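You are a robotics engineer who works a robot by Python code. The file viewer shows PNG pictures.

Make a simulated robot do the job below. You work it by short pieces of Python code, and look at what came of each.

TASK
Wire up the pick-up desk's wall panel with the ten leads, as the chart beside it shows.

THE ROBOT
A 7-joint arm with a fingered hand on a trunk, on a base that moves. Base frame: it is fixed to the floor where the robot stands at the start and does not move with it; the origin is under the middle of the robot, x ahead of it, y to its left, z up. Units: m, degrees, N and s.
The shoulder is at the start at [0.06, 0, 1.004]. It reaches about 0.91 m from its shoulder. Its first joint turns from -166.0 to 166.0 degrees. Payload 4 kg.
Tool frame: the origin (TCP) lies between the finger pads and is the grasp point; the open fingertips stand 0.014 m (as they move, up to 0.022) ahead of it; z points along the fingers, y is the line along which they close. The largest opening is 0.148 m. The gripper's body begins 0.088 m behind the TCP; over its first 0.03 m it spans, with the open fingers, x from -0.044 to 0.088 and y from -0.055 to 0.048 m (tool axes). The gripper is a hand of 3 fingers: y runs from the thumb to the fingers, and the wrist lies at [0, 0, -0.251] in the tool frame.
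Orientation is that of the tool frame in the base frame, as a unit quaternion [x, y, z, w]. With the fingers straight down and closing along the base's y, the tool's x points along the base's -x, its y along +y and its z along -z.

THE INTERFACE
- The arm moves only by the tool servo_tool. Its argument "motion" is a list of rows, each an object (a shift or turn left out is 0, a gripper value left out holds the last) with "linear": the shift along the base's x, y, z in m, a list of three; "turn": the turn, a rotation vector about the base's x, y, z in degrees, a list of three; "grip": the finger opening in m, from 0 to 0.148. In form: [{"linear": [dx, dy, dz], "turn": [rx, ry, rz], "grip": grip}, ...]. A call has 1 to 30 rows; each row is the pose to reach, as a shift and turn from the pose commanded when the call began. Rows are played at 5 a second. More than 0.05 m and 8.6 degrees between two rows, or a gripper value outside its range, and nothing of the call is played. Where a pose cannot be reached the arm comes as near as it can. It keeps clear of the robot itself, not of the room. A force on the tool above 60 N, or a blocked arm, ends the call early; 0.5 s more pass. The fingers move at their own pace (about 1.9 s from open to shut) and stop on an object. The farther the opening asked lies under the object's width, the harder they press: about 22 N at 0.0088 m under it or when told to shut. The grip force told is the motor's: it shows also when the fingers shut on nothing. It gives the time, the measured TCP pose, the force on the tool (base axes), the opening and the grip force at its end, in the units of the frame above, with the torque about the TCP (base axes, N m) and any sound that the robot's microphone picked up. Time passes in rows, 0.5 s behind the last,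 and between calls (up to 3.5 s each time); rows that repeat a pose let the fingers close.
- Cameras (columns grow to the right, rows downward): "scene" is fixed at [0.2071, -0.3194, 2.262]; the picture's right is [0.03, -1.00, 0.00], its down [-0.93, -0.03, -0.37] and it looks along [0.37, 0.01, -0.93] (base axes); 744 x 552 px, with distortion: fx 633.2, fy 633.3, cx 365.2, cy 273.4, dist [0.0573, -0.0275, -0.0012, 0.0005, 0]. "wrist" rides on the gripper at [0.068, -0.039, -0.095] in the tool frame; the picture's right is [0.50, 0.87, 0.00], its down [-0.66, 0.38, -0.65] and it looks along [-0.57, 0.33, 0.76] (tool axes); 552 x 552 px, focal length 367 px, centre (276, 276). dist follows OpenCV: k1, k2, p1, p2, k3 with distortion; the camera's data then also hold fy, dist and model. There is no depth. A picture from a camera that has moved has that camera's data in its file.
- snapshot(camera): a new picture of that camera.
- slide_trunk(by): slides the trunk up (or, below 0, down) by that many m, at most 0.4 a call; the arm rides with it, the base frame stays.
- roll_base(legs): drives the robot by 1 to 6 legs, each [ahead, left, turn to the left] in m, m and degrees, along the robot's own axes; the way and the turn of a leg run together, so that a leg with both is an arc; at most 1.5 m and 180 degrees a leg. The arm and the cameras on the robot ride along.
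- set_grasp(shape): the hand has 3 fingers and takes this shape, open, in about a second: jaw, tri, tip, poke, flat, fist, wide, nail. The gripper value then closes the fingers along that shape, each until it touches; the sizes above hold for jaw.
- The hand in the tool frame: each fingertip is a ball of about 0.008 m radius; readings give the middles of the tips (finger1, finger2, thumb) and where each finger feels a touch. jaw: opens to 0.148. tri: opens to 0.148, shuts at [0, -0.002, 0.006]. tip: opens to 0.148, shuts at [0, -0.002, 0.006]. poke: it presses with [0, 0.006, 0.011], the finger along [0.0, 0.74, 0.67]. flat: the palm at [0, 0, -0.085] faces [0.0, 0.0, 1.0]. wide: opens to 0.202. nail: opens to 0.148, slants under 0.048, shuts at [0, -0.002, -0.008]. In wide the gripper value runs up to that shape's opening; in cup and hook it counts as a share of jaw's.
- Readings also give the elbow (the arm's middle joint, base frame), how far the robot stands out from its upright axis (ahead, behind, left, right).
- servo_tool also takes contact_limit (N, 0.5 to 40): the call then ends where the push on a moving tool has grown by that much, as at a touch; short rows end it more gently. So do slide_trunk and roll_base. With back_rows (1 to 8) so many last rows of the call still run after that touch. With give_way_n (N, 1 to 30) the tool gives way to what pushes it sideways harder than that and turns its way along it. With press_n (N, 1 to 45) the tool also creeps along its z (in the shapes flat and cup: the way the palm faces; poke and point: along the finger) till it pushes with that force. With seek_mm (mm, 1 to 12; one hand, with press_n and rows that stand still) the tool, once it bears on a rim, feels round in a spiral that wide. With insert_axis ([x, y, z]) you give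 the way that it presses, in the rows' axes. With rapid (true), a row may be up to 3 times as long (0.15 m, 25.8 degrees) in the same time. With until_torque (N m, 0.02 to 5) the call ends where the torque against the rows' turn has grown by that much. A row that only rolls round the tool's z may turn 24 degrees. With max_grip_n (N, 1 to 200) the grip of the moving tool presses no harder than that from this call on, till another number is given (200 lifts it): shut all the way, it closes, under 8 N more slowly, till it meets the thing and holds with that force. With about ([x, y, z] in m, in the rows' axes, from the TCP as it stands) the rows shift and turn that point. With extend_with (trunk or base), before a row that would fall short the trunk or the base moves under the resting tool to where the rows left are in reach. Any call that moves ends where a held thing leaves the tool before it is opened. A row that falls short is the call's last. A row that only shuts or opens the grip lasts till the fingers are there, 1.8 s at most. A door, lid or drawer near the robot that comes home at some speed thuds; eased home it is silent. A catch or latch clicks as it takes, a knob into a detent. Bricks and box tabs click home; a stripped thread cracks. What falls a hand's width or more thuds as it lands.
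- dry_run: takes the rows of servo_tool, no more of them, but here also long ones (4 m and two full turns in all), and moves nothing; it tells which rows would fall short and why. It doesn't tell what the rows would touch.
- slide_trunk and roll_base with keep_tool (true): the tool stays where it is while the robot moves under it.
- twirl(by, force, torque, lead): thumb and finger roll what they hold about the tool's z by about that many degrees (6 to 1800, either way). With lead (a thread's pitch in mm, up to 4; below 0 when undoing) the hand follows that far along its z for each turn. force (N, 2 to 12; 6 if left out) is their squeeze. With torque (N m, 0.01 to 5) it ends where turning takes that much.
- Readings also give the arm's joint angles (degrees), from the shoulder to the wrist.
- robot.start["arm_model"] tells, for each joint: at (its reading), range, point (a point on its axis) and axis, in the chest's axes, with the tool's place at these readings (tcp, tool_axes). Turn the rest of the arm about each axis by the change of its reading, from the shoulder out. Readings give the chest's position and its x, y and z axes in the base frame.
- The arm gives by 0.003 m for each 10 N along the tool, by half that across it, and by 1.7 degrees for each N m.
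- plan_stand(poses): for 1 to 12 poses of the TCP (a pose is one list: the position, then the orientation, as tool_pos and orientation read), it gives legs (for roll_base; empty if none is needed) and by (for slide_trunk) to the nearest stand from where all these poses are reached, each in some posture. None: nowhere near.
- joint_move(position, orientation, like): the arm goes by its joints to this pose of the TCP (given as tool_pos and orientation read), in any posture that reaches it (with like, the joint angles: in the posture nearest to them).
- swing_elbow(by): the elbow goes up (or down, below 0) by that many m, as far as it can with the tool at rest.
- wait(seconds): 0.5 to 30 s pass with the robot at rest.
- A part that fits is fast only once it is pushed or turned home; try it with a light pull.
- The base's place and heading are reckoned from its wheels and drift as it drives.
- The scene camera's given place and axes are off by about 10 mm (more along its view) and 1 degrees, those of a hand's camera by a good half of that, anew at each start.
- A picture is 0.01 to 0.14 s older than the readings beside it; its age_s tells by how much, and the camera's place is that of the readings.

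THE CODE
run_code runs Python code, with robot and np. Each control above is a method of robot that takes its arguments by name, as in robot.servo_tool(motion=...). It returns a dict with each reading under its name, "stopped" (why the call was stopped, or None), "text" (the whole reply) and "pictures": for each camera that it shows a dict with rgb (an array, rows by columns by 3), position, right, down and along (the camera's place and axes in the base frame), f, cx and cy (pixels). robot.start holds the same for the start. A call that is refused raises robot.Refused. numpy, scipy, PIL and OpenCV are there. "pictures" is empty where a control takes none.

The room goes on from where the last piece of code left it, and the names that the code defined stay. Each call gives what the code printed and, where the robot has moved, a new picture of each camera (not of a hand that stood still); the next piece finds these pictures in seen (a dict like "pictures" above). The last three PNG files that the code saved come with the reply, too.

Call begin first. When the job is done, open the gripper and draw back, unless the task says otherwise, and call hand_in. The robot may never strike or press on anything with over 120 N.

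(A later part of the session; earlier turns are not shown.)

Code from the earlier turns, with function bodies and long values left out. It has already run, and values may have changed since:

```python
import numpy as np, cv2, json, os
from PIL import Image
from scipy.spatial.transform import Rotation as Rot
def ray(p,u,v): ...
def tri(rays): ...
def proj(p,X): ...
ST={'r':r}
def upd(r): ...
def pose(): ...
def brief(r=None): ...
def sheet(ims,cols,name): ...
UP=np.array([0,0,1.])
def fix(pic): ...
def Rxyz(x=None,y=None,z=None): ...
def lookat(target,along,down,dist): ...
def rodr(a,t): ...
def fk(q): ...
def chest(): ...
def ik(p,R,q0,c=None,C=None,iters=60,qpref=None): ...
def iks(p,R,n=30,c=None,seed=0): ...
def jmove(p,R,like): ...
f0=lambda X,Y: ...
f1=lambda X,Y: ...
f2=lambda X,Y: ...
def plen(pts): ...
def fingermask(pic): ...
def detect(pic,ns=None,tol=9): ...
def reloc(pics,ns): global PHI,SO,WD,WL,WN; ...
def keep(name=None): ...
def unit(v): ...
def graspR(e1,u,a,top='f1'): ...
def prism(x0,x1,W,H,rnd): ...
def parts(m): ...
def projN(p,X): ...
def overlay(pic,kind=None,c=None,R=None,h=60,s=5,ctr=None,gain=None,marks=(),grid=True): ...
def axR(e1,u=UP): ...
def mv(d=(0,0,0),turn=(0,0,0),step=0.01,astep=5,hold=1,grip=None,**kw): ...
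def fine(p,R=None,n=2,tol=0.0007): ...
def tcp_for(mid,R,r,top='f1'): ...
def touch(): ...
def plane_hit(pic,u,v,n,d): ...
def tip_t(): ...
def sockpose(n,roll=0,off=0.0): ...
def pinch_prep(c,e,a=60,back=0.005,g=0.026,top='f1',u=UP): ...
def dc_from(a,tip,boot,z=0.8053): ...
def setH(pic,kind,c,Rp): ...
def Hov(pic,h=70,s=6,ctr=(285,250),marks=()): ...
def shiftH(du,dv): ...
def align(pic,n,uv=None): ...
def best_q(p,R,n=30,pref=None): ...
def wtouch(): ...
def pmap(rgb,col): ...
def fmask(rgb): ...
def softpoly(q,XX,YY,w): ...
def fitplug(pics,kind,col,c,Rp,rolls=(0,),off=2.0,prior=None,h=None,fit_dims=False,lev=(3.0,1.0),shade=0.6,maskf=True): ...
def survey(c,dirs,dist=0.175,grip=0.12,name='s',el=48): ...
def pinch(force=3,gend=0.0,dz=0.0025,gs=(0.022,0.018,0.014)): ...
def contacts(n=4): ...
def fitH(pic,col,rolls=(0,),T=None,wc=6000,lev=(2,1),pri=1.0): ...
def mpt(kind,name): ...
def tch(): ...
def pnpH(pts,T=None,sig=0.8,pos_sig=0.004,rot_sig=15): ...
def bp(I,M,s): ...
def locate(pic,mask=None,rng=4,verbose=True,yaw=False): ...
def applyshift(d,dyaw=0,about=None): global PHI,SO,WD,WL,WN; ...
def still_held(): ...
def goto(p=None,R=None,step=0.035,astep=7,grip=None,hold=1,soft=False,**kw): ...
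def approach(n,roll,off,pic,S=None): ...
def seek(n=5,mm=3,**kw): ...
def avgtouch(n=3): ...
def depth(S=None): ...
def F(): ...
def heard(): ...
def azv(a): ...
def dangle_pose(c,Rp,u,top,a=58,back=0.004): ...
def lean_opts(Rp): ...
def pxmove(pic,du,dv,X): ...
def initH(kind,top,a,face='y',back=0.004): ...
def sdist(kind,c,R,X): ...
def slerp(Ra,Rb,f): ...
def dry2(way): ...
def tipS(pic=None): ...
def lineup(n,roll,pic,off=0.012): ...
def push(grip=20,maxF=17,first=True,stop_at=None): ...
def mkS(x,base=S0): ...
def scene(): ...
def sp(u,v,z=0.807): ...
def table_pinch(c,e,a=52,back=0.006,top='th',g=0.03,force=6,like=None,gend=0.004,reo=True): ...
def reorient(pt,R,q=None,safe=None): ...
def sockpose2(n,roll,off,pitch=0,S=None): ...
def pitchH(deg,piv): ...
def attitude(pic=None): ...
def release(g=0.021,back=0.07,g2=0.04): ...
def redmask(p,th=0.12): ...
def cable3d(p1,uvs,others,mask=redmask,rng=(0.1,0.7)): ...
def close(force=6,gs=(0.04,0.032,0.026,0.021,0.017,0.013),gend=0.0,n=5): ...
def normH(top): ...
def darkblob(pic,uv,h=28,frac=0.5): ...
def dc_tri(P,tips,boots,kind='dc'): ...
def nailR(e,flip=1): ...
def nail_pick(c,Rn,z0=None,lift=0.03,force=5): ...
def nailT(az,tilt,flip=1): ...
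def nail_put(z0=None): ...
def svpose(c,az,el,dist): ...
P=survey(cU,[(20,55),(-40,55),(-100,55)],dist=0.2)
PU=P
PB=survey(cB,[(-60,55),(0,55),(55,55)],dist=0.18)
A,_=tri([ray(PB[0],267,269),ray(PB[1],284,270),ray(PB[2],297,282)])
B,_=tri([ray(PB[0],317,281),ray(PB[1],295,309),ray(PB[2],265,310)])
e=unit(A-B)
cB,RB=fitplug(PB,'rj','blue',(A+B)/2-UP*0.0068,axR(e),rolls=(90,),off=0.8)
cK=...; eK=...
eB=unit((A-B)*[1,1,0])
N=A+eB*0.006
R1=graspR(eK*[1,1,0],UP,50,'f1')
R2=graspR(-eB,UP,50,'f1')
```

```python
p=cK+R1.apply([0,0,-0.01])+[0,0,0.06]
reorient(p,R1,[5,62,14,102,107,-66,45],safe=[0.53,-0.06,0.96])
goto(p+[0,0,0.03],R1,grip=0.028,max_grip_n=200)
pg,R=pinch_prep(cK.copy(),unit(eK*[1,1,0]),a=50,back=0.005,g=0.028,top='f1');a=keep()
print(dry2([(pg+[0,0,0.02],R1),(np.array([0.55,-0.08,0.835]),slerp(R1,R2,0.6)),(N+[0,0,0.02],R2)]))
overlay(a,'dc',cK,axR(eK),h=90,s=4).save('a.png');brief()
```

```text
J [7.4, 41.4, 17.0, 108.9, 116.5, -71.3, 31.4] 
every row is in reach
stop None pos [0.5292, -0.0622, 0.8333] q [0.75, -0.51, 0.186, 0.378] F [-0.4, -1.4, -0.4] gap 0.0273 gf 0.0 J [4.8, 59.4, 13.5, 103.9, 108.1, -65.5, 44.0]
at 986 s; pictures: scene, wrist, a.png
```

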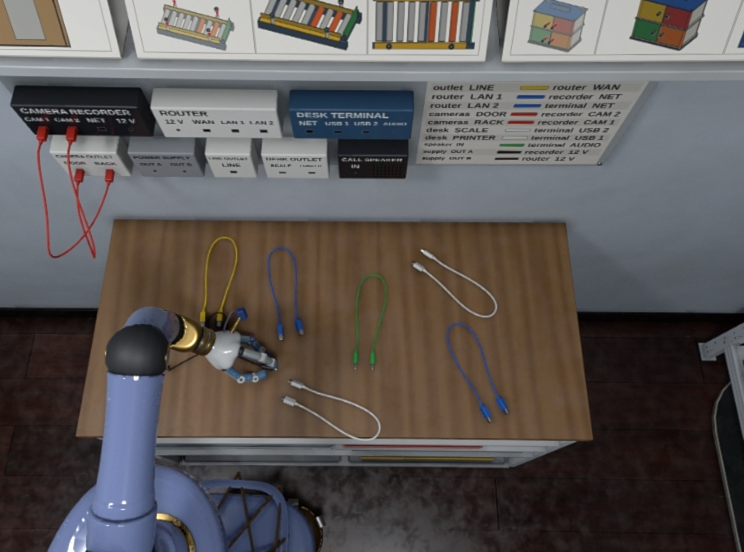

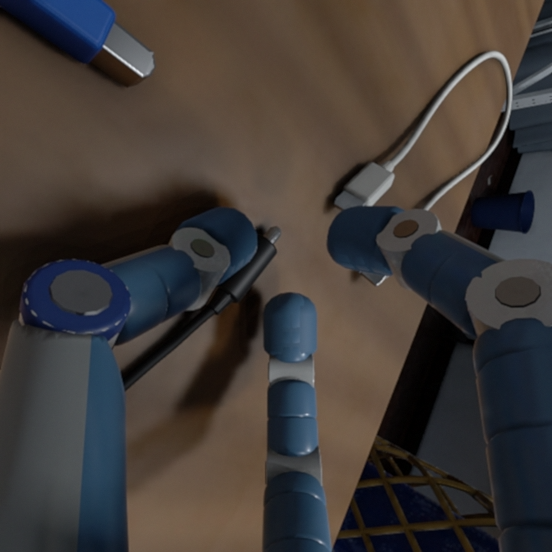

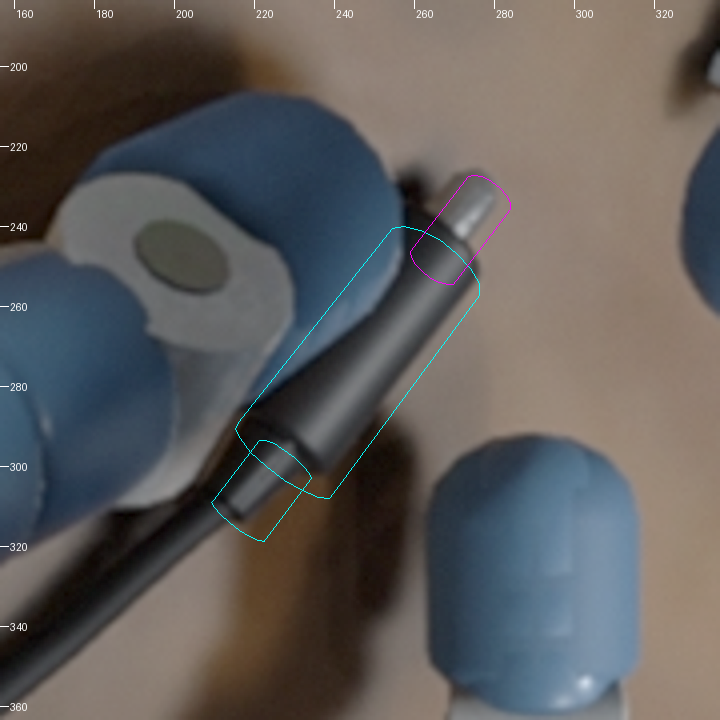

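```python
def sidemid(top):
    ks=[i for i,k in enumerate(('f1','f2','th')) if k!=top];return np.mean([ST['r']['fingertips'][i] for i in ks],0)
def tstate(top):
    t=ST['r'].get('touch') or [None]*3;i=('f1','f2','th').index(top)
    return all(t[k] for k in range(3) if k!=i),bool(t[i])
def path(way,step=0.03,astep=8,hold=2,**kw):
    p0,R0=pose();rows=[];pa,Ra=p0,R0
    for p,R in way:
        n=max(1,int(np.ceil(max(np.linalg.norm(p-pa)/step,np.degrees((R*Ra.inv()).magnitude())/astep))))
        for i in range(1,n+1):
            rows.append({'linear':[float(x) for x in pa+(p-pa)*i/n-p0],'turn':[float(x) for x in (slerp(Ra,R,i/n)*R0.inv()).as_rotvec(degrees=True)]})
        pa,Ra=p,R
    rows=rows+[rows[-1]]*hold;assert len(rows)<=30,len(rows)
    return upd(robot.servo_tool(motion=rows,**kw))
def onridge(N,R2,top,rad=0.0055):
    ims=[]
    m=sidemid(top);p0,R0=pose()
    hgt=np.array([0,0,rad+0.0035+0.004])
    pN=N+hgt-R2.apply(m);up=np.array([p0[0],p0[1],pN[2]+0.003])
    r=path([(up,R0),((up+pN)/2*[1,1,0]+[0,0,up[2]]-R2.apply([0,0,1])*[0.02,0.02,0],slerp(R0,R2,0.6)),(pN,R2)]);print(r['stopped'],tstate(top),r['time'])
    a=keep();ims.append(a)
    if not tstate(top)[0]: return ims
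    d=N+hgt-(a['tp']+a['tR'].apply(sidemid(top)));print('corr',d*1000)
    if np.linalg.norm(d[:2])>0.0008: mv(d,hold=1)
    r=mv([0,0,-0.011],step=0.0015,contact_limit=7,hold=1);a=keep();ims.append(a);touch();print('finger height over ridge',(a['tp']+a['tR'].apply(sidemid(top))-N)*1000,r['time'])
    return ims
i1,i2=pinch(3,0.004,dz=0.003,gs=tuple(np.linspace(0.024,0.012,4)));print(ST['r']['time'])
ims=onridge(N,R2,'f1')
sheet([overlay(p,h=80,s=3,ctr=(280,260),marks=[N]) for p in [i2]+ims],3,'a.png')
```

```text
tips [[0.0191, 0.0113, 0.0061], [-0.0191, 0.0114, 0.0058], [-0.0002, -0.0223, 0.0057]] touch [None, None, [-0.0056, -0.0233, 0.0153]] gap 0.0273 gf 0.2 F [0.8, -0.3, 0.3] None stop stopped in row 9: the force on the tool changed by as much as was asked; the commanded pose now lies on the row's line, as far along as the tool got
tips [[0.0105, 0.0056, 0.0043], [-0.0104, 0.0066, 0.005], [-0.0001, -0.014, 0.0054]] touch [None, [-0.0092, 0.0009, 0.0057], [-0.004, -0.0094, 0.006]] gap 0.0152 gf 3.1 F [1.5, -0.4, 0.2] [-0.11, -0.11, -0.32] stop None
991.1
None (True, False) 994.8
corr [ 0.2592 -1.046   0.7936]
tips [[0.0105, 0.0056, 0.0043], [-0.0101, 0.0085, 0.0047], [-0.0003, -0.0124, 0.0049]] touch [None, [-0.0086, 0.002, 0.0069], [-0.0047, -0.008, 0.0059]] gap 0.0134 gf 3.2 F [-1.6, 0.9, 3.8] None stop stopped in row 8: the force on the tool changed by as much as was asked; the commanded pose now lies on the row's line, as far along as the tool got
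finger height over ridge [ 1.0379 -2.0352  9.9768] 997.4
at 997 s; pictures: scene, wrist, a.png
```

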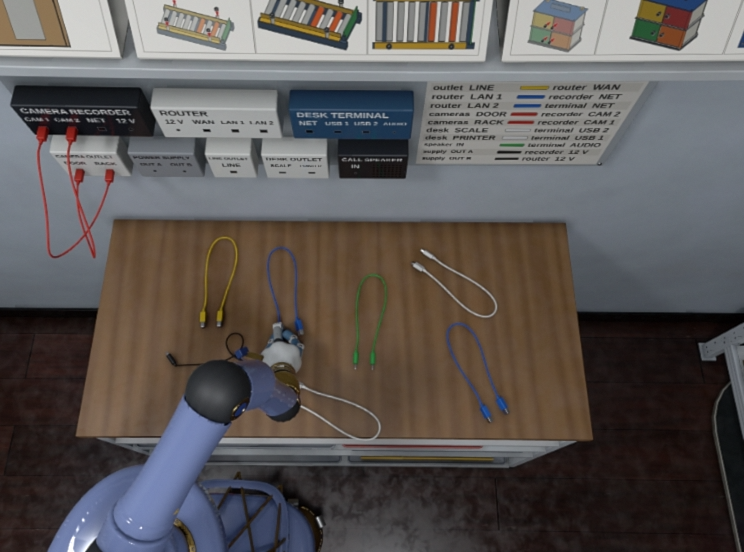

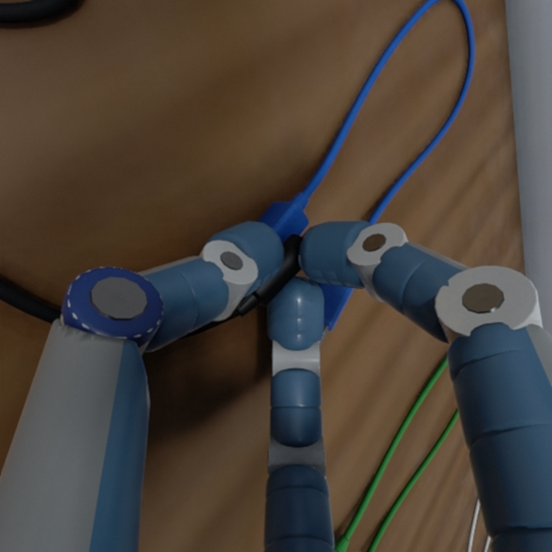

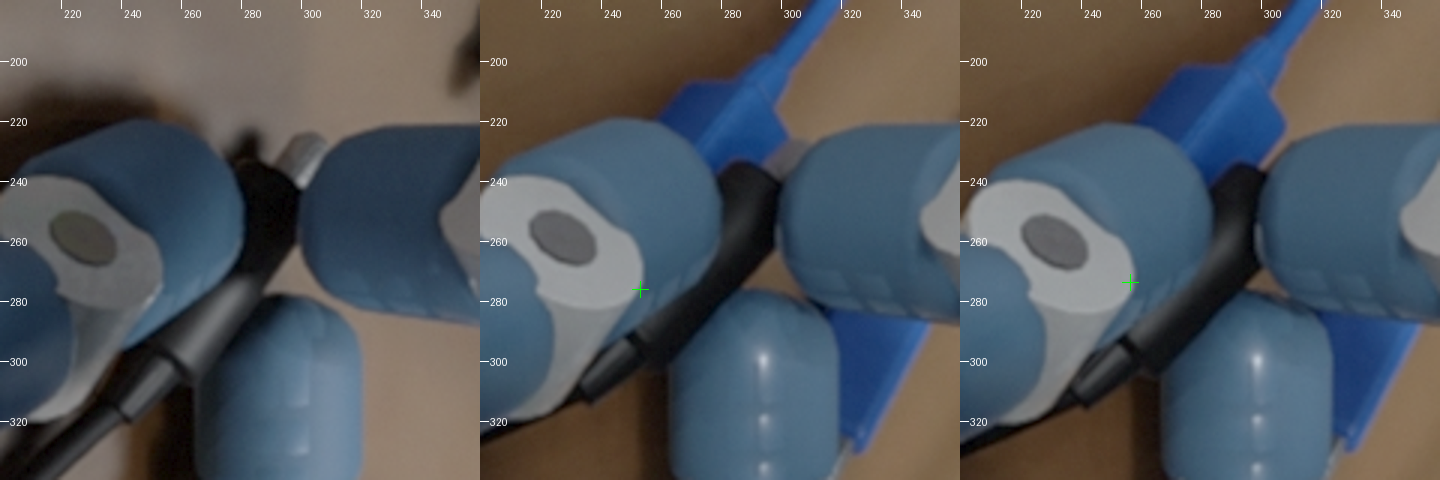

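```python
def sink(top,N,target=0.0025,lim=8):
    ims=[]
    for k in range(4):
        a=keep();hh=(a['tp']+a['tR'].apply(sidemid(top))-N)[2]
        if hh<target+0.0005 or (tstate(top)[1] and hh<target+0.003): break
        r=mv([0,0,-min(0.003,hh-target)],step=0.001,hold=2,grip=0.004,max_grip_n=1);a=keep();ims.append(a);touch();print('h',(a['tp']+a['tR'].apply(sidemid(top))-N)*1000)
        if F()[2]>lim: break
    return ims
ims=sink('f1',N)
sheet([overlay(p,h=80,s=3,ctr=(280,260),marks=[N]) for p in ims],4,'a.png')
```

```text
tips [[0.0122, 0.0069, 0.0057], [-0.0118, 0.007, 0.0051], [-0.0004, -0.0138, 0.0052]] touch [[0.0079, 0.0043, 0.0101], [-0.0076, 0.0019, 0.0053], [-0.0034, -0.0087, 0.0042]] gap 0.0155 gf 1.0 F [0.5, -0.1, 0.2] [-0.6, -0.27, 2.16] stop None
h [ 2.1487 -1.791   4.2723]
at 999 s; pictures: scene, wrist, a.png
```

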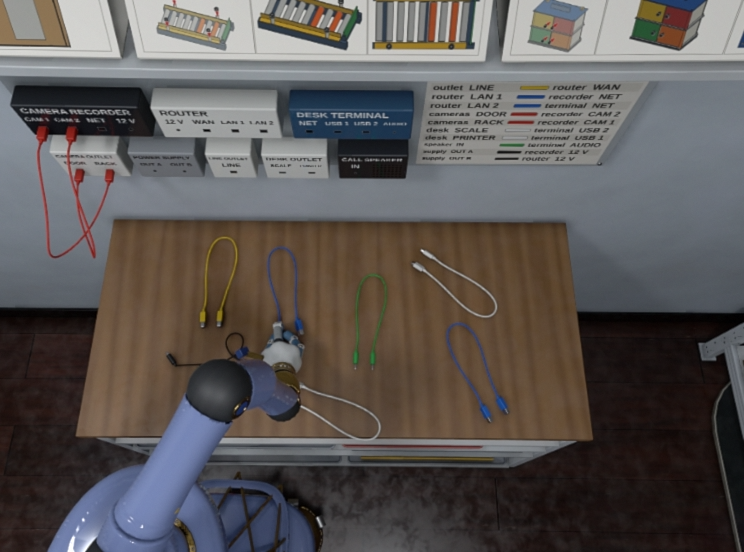

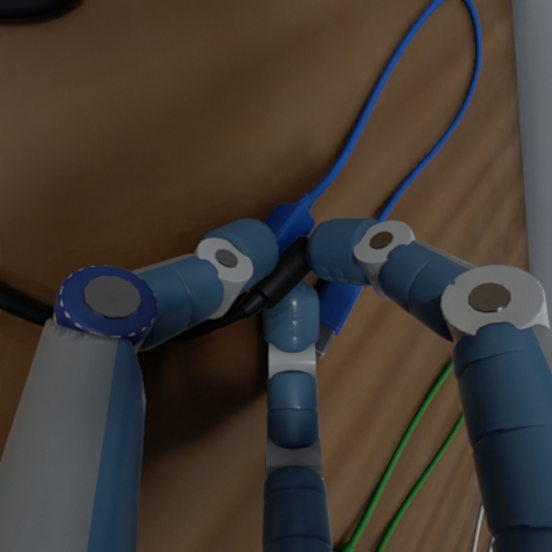

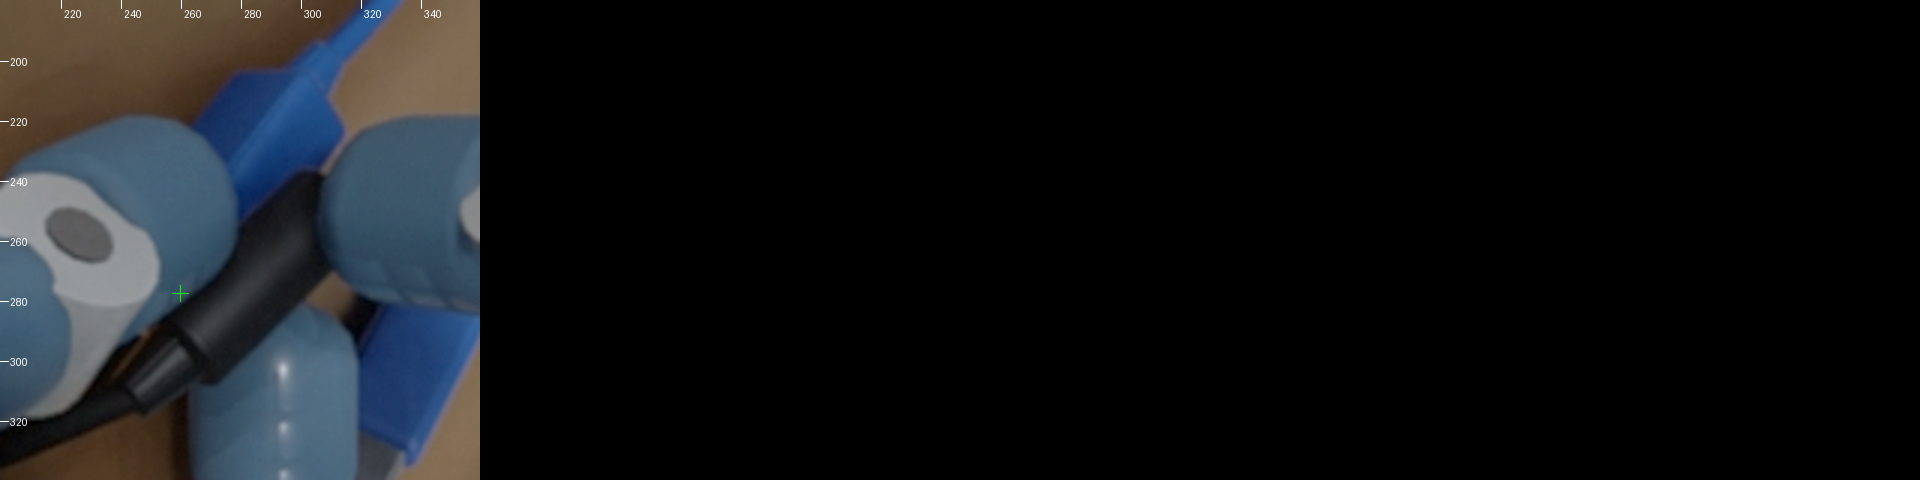

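```python
mv([0,0,-0.0015],step=0.001,hold=2,grip=0.004,max_grip_n=1);touch();i0=keep()
upd(robot.servo_tool(motion=[{'grip':0.0}]*4,max_grip_n=8));touch();i1=keep()
mv([0,0,0.008],step=0.003);touch();i2=keep()
T=avgtouch(4);i3=keep();print(T,ST['r']['finger_gap'])
sheet([overlay(p,h=80,s=3,ctr=(280,260),marks=[N]) for p in (i0,i1,i2,i3)],4,'a.png')
```

```text
tips [[0.0113, 0.0076, 0.0046], [-0.0118, 0.0078, 0.0057], [-0.0004, -0.0138, 0.0052]] touch [[0.0073, 0.0064, 0.0093], [-0.0072, 0.0018, 0.0045], [-0.0025, -0.0087, 0.0042]] gap 0.0153 gf 0.7 F [1.3, 0.1, 1.5] [0.56, 0.66, 1.17] stop None
tips [[0.0104, 0.0058, 0.0052], [-0.0111, 0.0073, 0.0049], [0.0002, -0.0126, 0.0054]] touch [[0.0072, 0.0051, 0.0084], [-0.0062, 0.0033, 0.005], [-0.0016, -0.0084, 0.004]] gap 0.013 gf 5.9 F [0.9, 0.2, 0.2] [-0.07, 0.36, 1.02] stop None
tips [[0.0104, 0.0058, 0.0052], [-0.0111, 0.0073, 0.0049], [0.0002, -0.0126, 0.0054]] touch [[0.0073, 0.0041, 0.0089], [-0.0068, 0.003, 0.0057], [-0.0027, -0.0081, 0.0048]] gap 0.0125 gf 5.4 F [-0.6, 0.3, -0.2] None stop None
[array([0.0073, 0.0047, 0.01  ]), array([-0.007 ,  0.0031,  0.005 ]), array([-0.0021, -0.008 ,  0.0036])] 0.0135
at 1004 s; pictures: scene, wrist, a.png
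```

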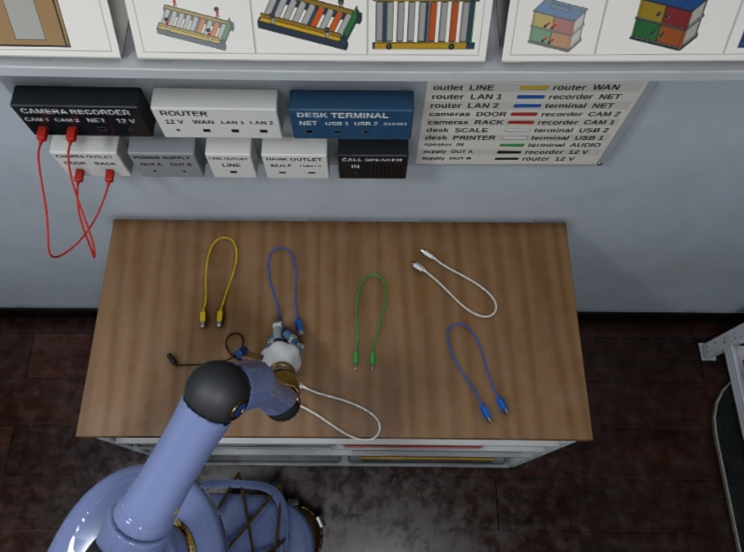

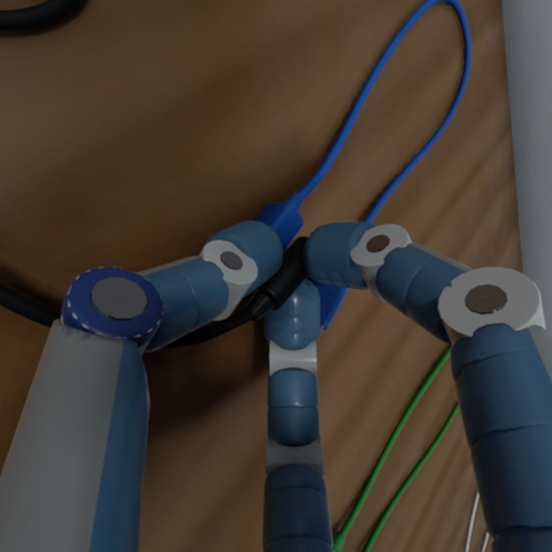

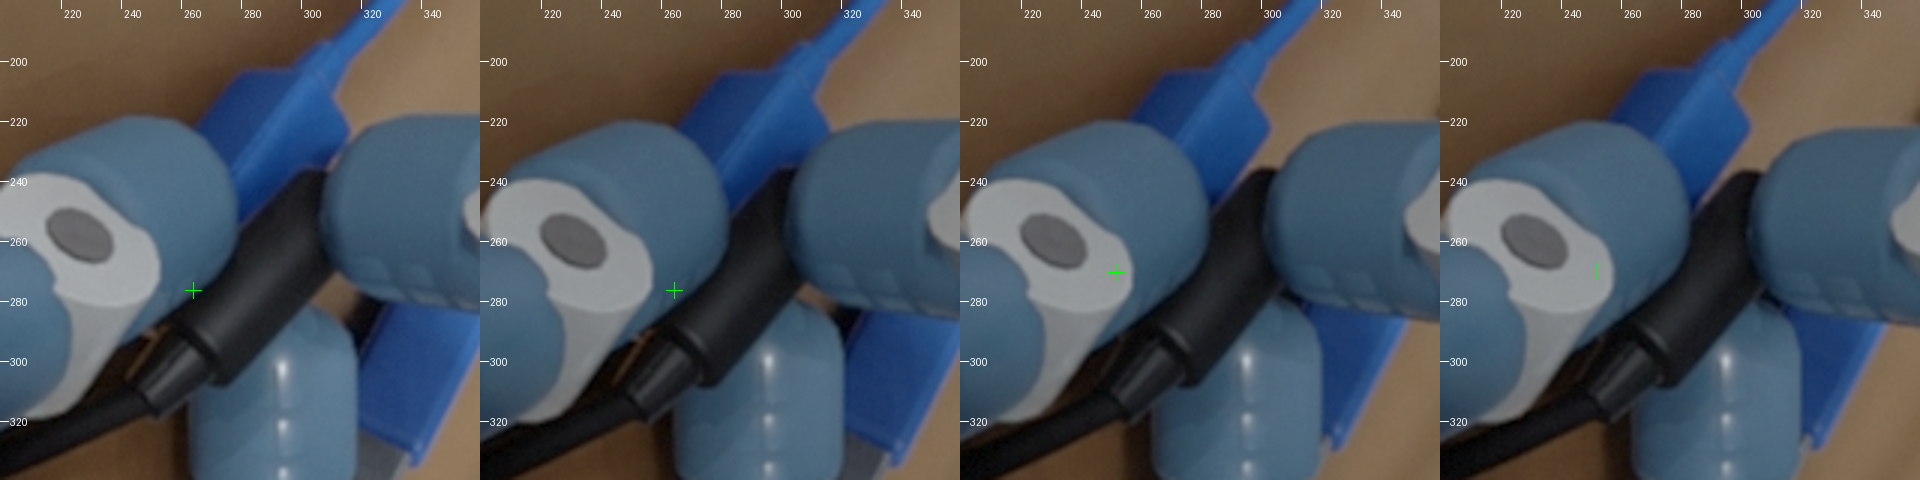

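```python
initH('dc','f1',38,back=0.005)
Hov(i3,h=60,s=10,ctr=(280,275)).save('a.png')
```

```text
at 1004 s; pictures: a.png
```

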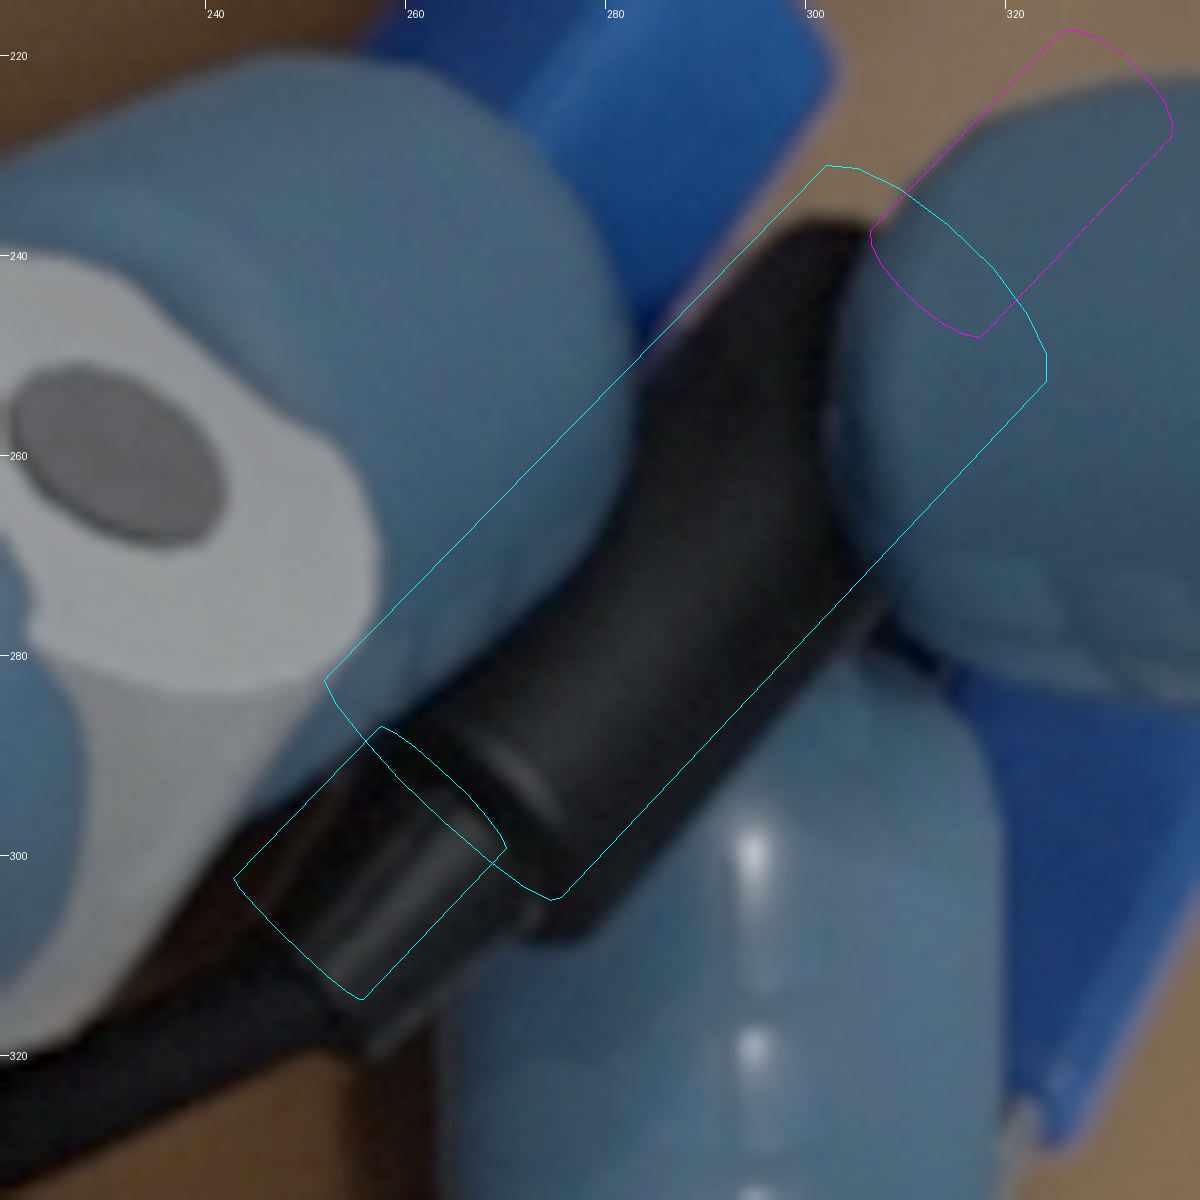

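```python
R3=graspR(-eB,UP,64,'f1');a=keep();m=sidemid('f1')
tg=N-eB*0.001+[0,0,0.012];mv(tg-R3.apply(m)-a['tp'],(R3*a['tR'].inv()).as_rotvec(degrees=True),step=0.002,astep=3,hold=2);touch()
ims=[keep()]
r=mv([0,0,-0.005],step=0.001,hold=2,grip=0.004,max_grip_n=2);touch();ims.append(keep())
for k in range(3):
    a=keep();d=a['tp']+a['tR'].apply(sidemid('f1'))-N;print('h',d*1000)
    if d[2]<0.0025 or F()[2]>4: break
    r=mv([0,0,-min(0.002,d[2]-0.002)],step=0.001,hold=2,grip=0.004,max_grip_n=1);touch();ims.append(keep())
sheet([overlay(p,h=80,s=3,ctr=(280,260),marks=[N]) for p in ims],4,'a.png')
```

```text
tips [[0.0109, 0.0069, 0.0046], [-0.0111, 0.0073, 0.0049], [0.0002, -0.0126, 0.0054]] touch [[0.0081, 0.0042, 0.0101], [-0.0076, 0.0029, 0.0051], [-0.0015, -0.0081, 0.0044]] gap 0.0133 gf 5.7 F [-0.2, -0.8, 0.6] [0.11, 0.31, 0.02] stop None
tips [[0.011, 0.0067, 0.0064], [-0.0113, 0.0071, 0.0059], [-0.0004, -0.0145, 0.0047]] touch [[0.0059, 0.0051, 0.0096], [-0.0071, 0.0029, 0.005], [-0.0016, -0.0078, 0.0031]] gap 0.014 gf 2.5 F [-0.3, -0.6, 0.3] [0.14, 0.16, -0.46] stop None
h [1.8451 0.774  7.1083]
tips [[0.0126, 0.0076, 0.0045], [-0.0128, 0.0075, 0.0059], [0.0005, -0.0139, 0.0059]] touch [None, [-0.0069, 0.0035, 0.0055], [-0.0021, -0.0075, 0.0044]] gap 0.0126 gf 1.1 F [0.1, 0.3, 1.0] [0.42, -0.09, -0.05] stop None
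h [2.7775 1.6973 2.9167]
tips [[0.0126, 0.0076, 0.0045], [-0.0128, 0.0075, 0.0059], [0.0005, -0.0139, 0.0059]] touch [None, [-0.0073, 0.0029, 0.0056], [-0.0025, -0.0083, 0.004]] gap 0.0132 gf 1.5 F [0.0, -0.5, 0.2] [0.06, -0.14, 0.44] stop None
h [2.8645 1.5936 2.8571]
tips [[0.0126, 0.0076, 0.0045], [-0.0125, 0.0082, 0.0049], [0.0005, -0.0139, 0.0059]] touch [[0.0071, 0.0047, 0.0097], [-0.0061, 0.0027, 0.0059], [-0.0019, -0.0074, 0.004]] gap 0.0133 gf 0.9 F [0.3, -0.6, 0.4] [0.06, -0.08, 0.69] stop None
at 1009 s; pictures: scene, wrist, a.png
```

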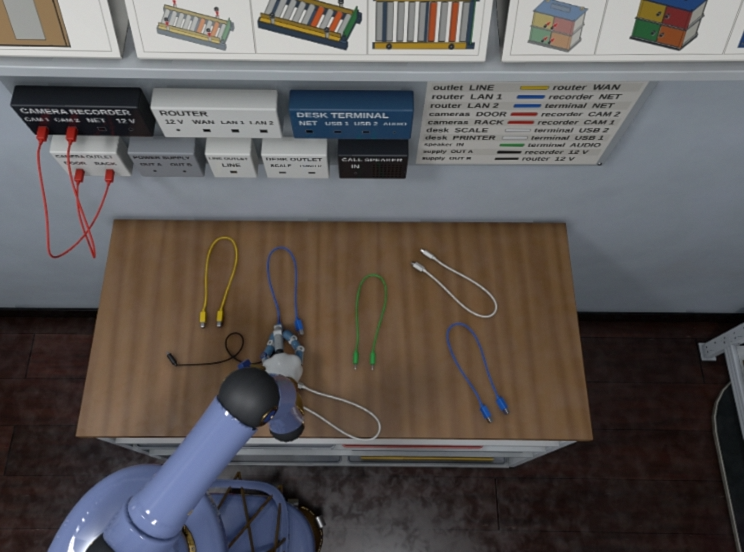

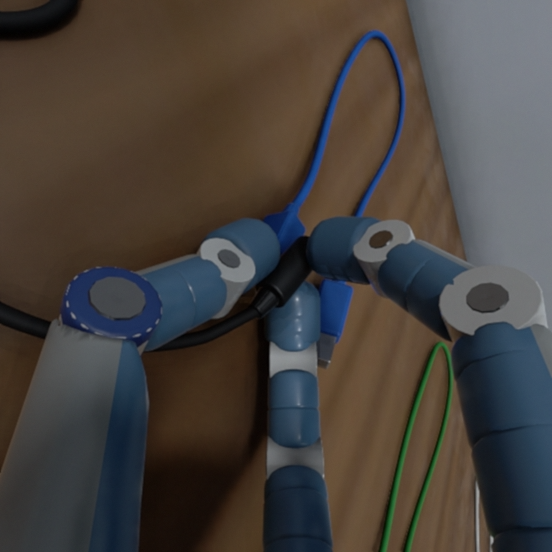

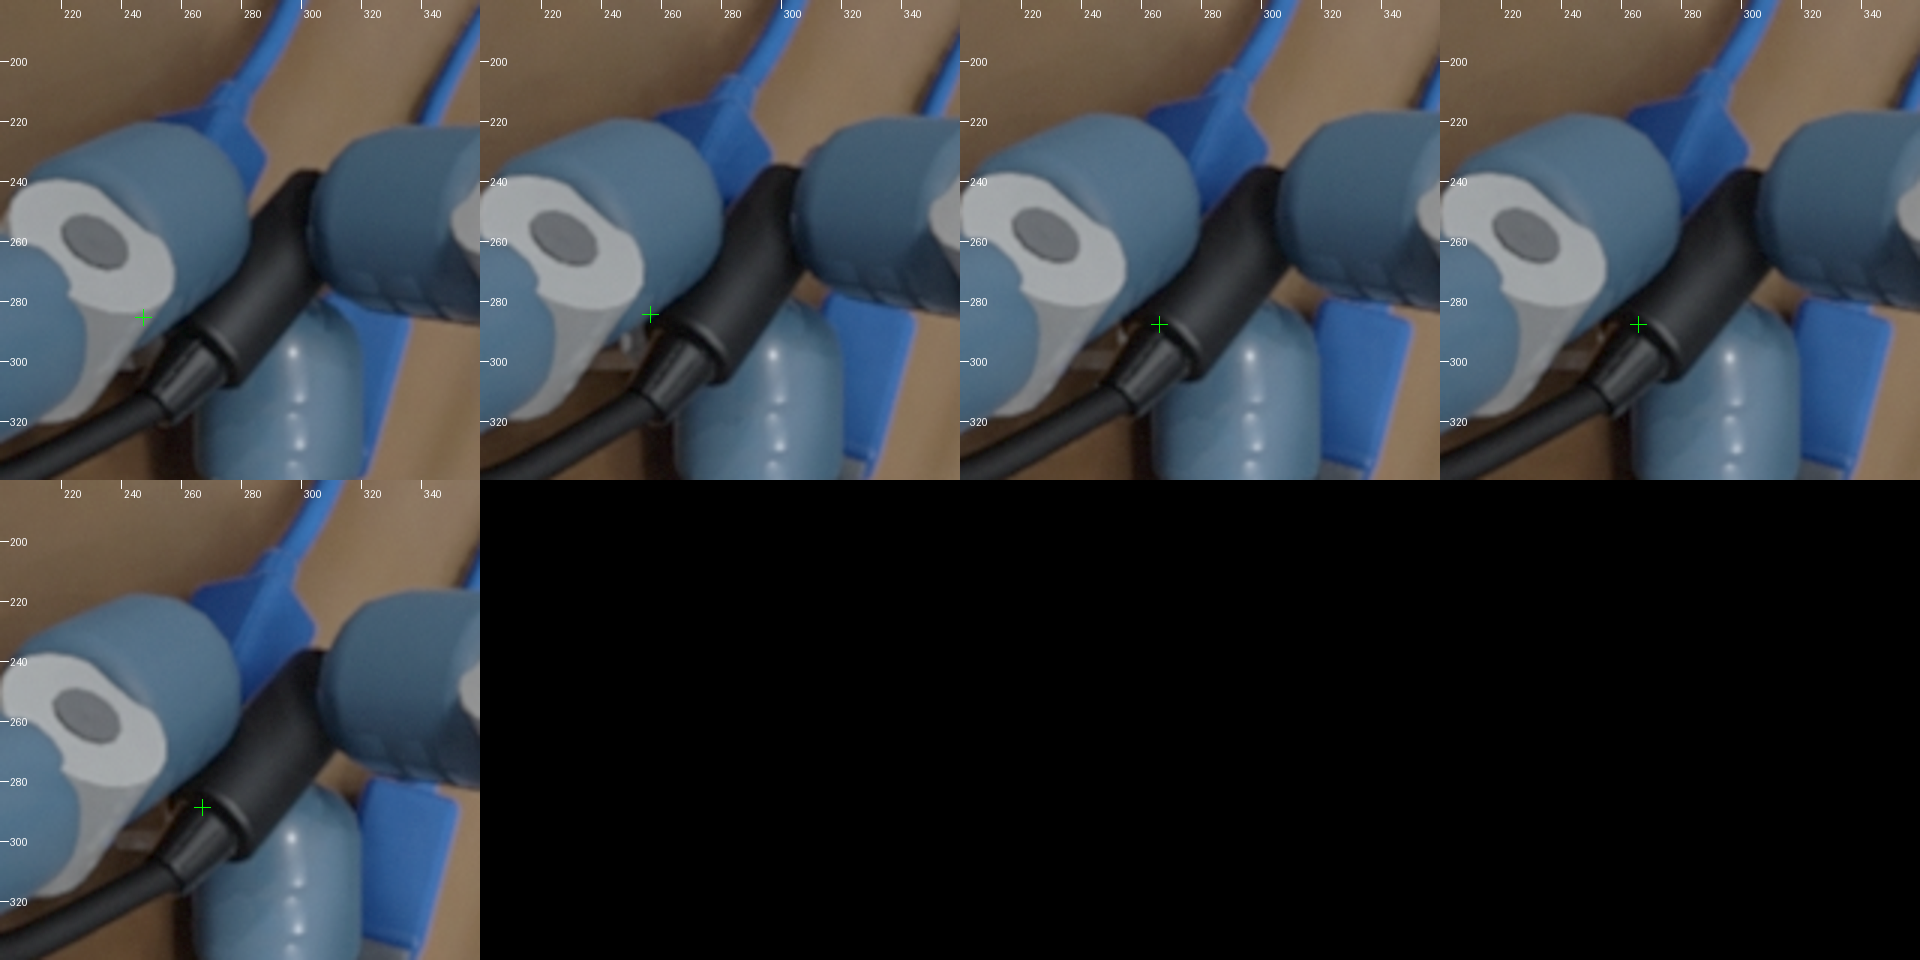

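```python
cB=(A+B)/2-UP*0.0066;RB=axR(eB)*Rot.from_rotvec([np.pi/2,0,0])
sheet([overlay(p,'rj',cB,RB,h=70,s=4,ctr=(275,250),marks=[N]) for p in (i3,ims[1],ims[-1])],3,'a.png')
```

```text
at 1009 s; pictures: a.png
```

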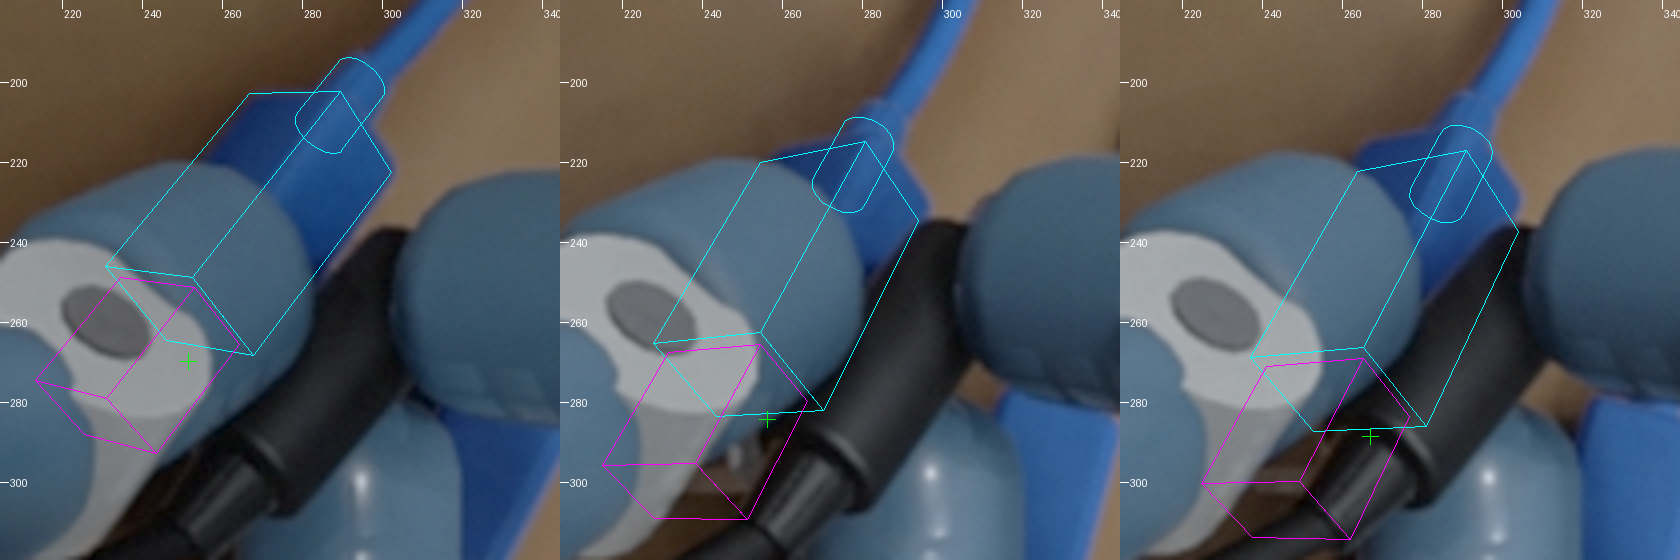

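```python
ims=[]
for k in range(4):
    r=mv([0,0,-0.0015],step=0.001,hold=2,grip=0.004,max_grip_n=1);touch();a=keep();ims.append(a)
    d=a['tp']+a['tR'].apply(sidemid('f1'))-N;print('h',d*1000)
    if F()[2]>3: break
sheet([overlay(p,h=80,s=3,ctr=(280,260),marks=[N]) for p in ims],4,'a.png')
```

```text
tips [[0.0126, 0.0084, 0.0058], [-0.0122, 0.0075, 0.0048], [0.0005, -0.0139, 0.0059]] touch [[0.0068, 0.0054, 0.0086], [-0.0073, 0.0035, 0.0067], [-0.0007, -0.0071, 0.0043]] gap 0.0134 gf 1.2 F [-0.2, 0.2, 0.8] [0.25, -0.01, 1.09] stop None
h [0.6987 1.1604 1.2402]
tips [[0.0148, 0.0078, 0.0062], [-0.0107, 0.0067, 0.0052], [0.0005, -0.0139, 0.0059]] touch [[0.0089, 0.0057, 0.009], [-0.0081, 0.0011, 0.0058], [-0.0006, -0.008, 0.0055]] gap 0.0134 gf 1.0 F [-0.2, 0.1, 2.2] [0.26, 0.14, 2.21] stop None
h [ 1.985   2.3303 -0.1378]
tips [[0.015, 0.0082, 0.006], [-0.0107, 0.0067, 0.0052], [0.0001, -0.0124, 0.007]] touch [[0.0102, 0.0065, 0.0072], [-0.0083, 0.001, 0.0066], [0.0001, -0.0073, 0.0069]] gap 0.0139 gf 1.2 F [-0.5, -0.4, 3.1] [-0.16, 0.61, 3.48] stop None
h [ 3.3843  0.4361 -0.5188]
at 1012 s; pictures: scene, wrist, a.png
```

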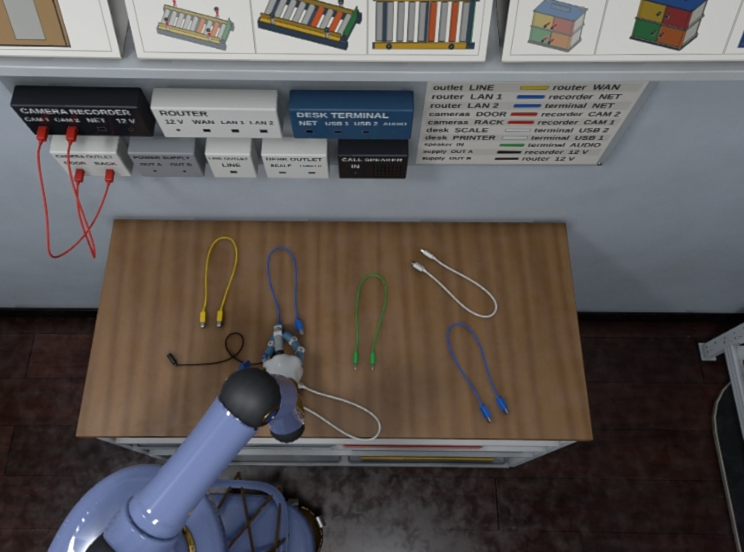

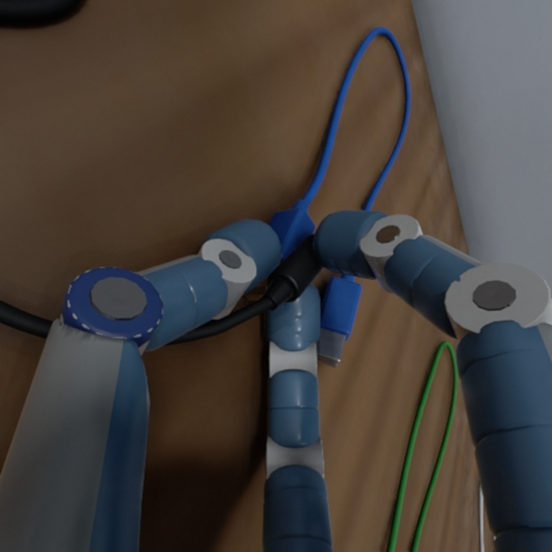

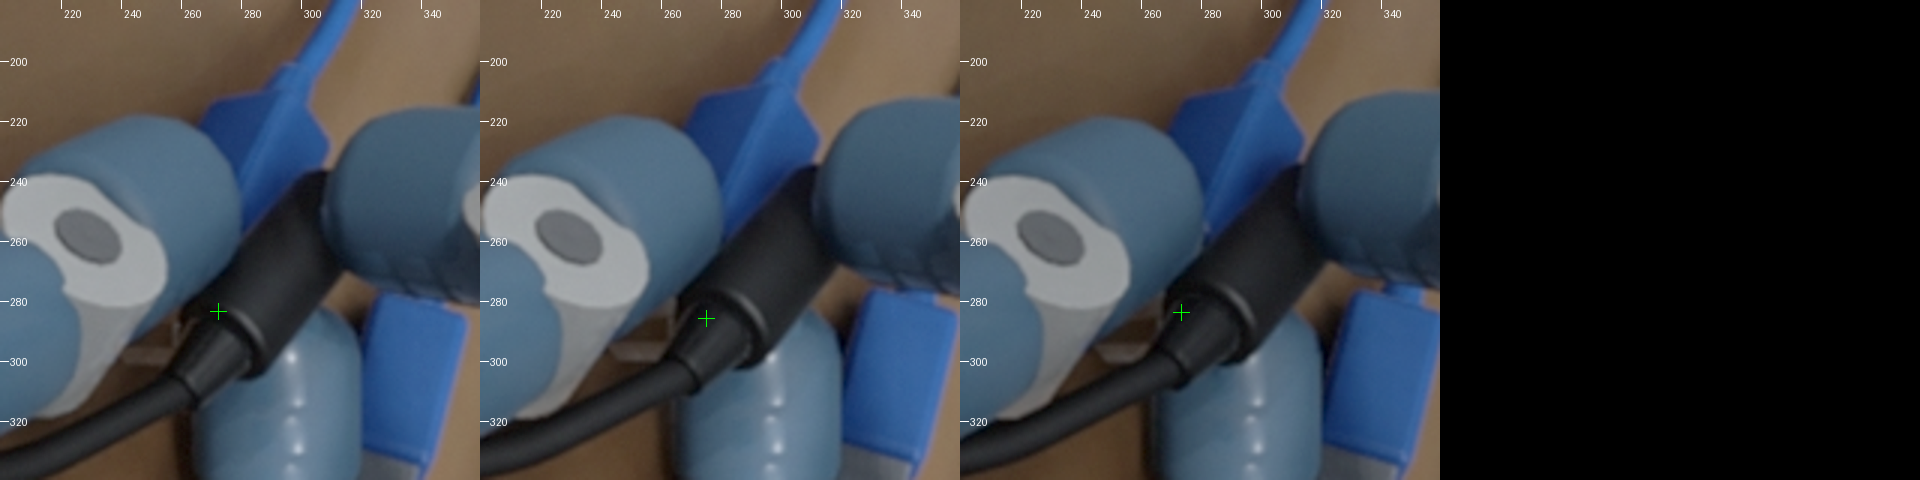

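```python
ims=[]
upd(robot.servo_tool(motion=[{'grip':0.0,'linear':[0,0,0.0004*i]} for i in range(1,6)],max_grip_n=8));touch();ims.append(keep())
mv([0,0,0.003],step=0.001,hold=2);touch();ims.append(keep())
mv([0,0,0.008],step=0.002,hold=2);touch();ims.append(keep())
T=avgtouch(3);ims.append(keep());print(T)
sheet([overlay(p,h=80,s=3,ctr=(280,260),marks=[N]) for p in ims],4,'a.png')
```

```text
tips [[0.013, 0.0072, 0.0061], [-0.009, 0.0065, 0.0058], [0.001, -0.0114, 0.005]] touch [[0.0079, 0.0057, 0.0083], [-0.0069, 0.003, 0.0064], [-0.0015, -0.0058, 0.0063]] gap 0.0112 gf 8.2 F [-0.2, -0.2, 0.9] None stop None
tips [[0.0124, 0.0069, 0.005], [-0.01, 0.005, 0.0054], [0.001, -0.0114, 0.005]] touch [[0.0073, 0.0045, 0.0069], [-0.0061, 0.0035, 0.0047], [-0.0026, -0.0064, 0.0054]] gap 0.0107 gf 5.8 F [0.6, 0.4, -0.6] [-0.15, 0.02, -0.14] stop None
tips [[0.0124, 0.0069, 0.005], [-0.01, 0.005, 0.0054], [0.001, -0.0114, 0.005]] touch [[0.0056, 0.0048, 0.0067], [-0.0058, 0.0033, 0.0053], [-0.001, -0.0059, 0.004]] gap 0.0108 gf 5.7 F [-0.3, 0.5, 0.0] [-0.35, 0.3, -0.39] stop None
[array([0.006 , 0.0051, 0.0073]), array([-0.0063,  0.0031,  0.0049]), array([-0.0009, -0.0058,  0.0035])]
at 1017 s; pictures: scene, wrist, a.png
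```

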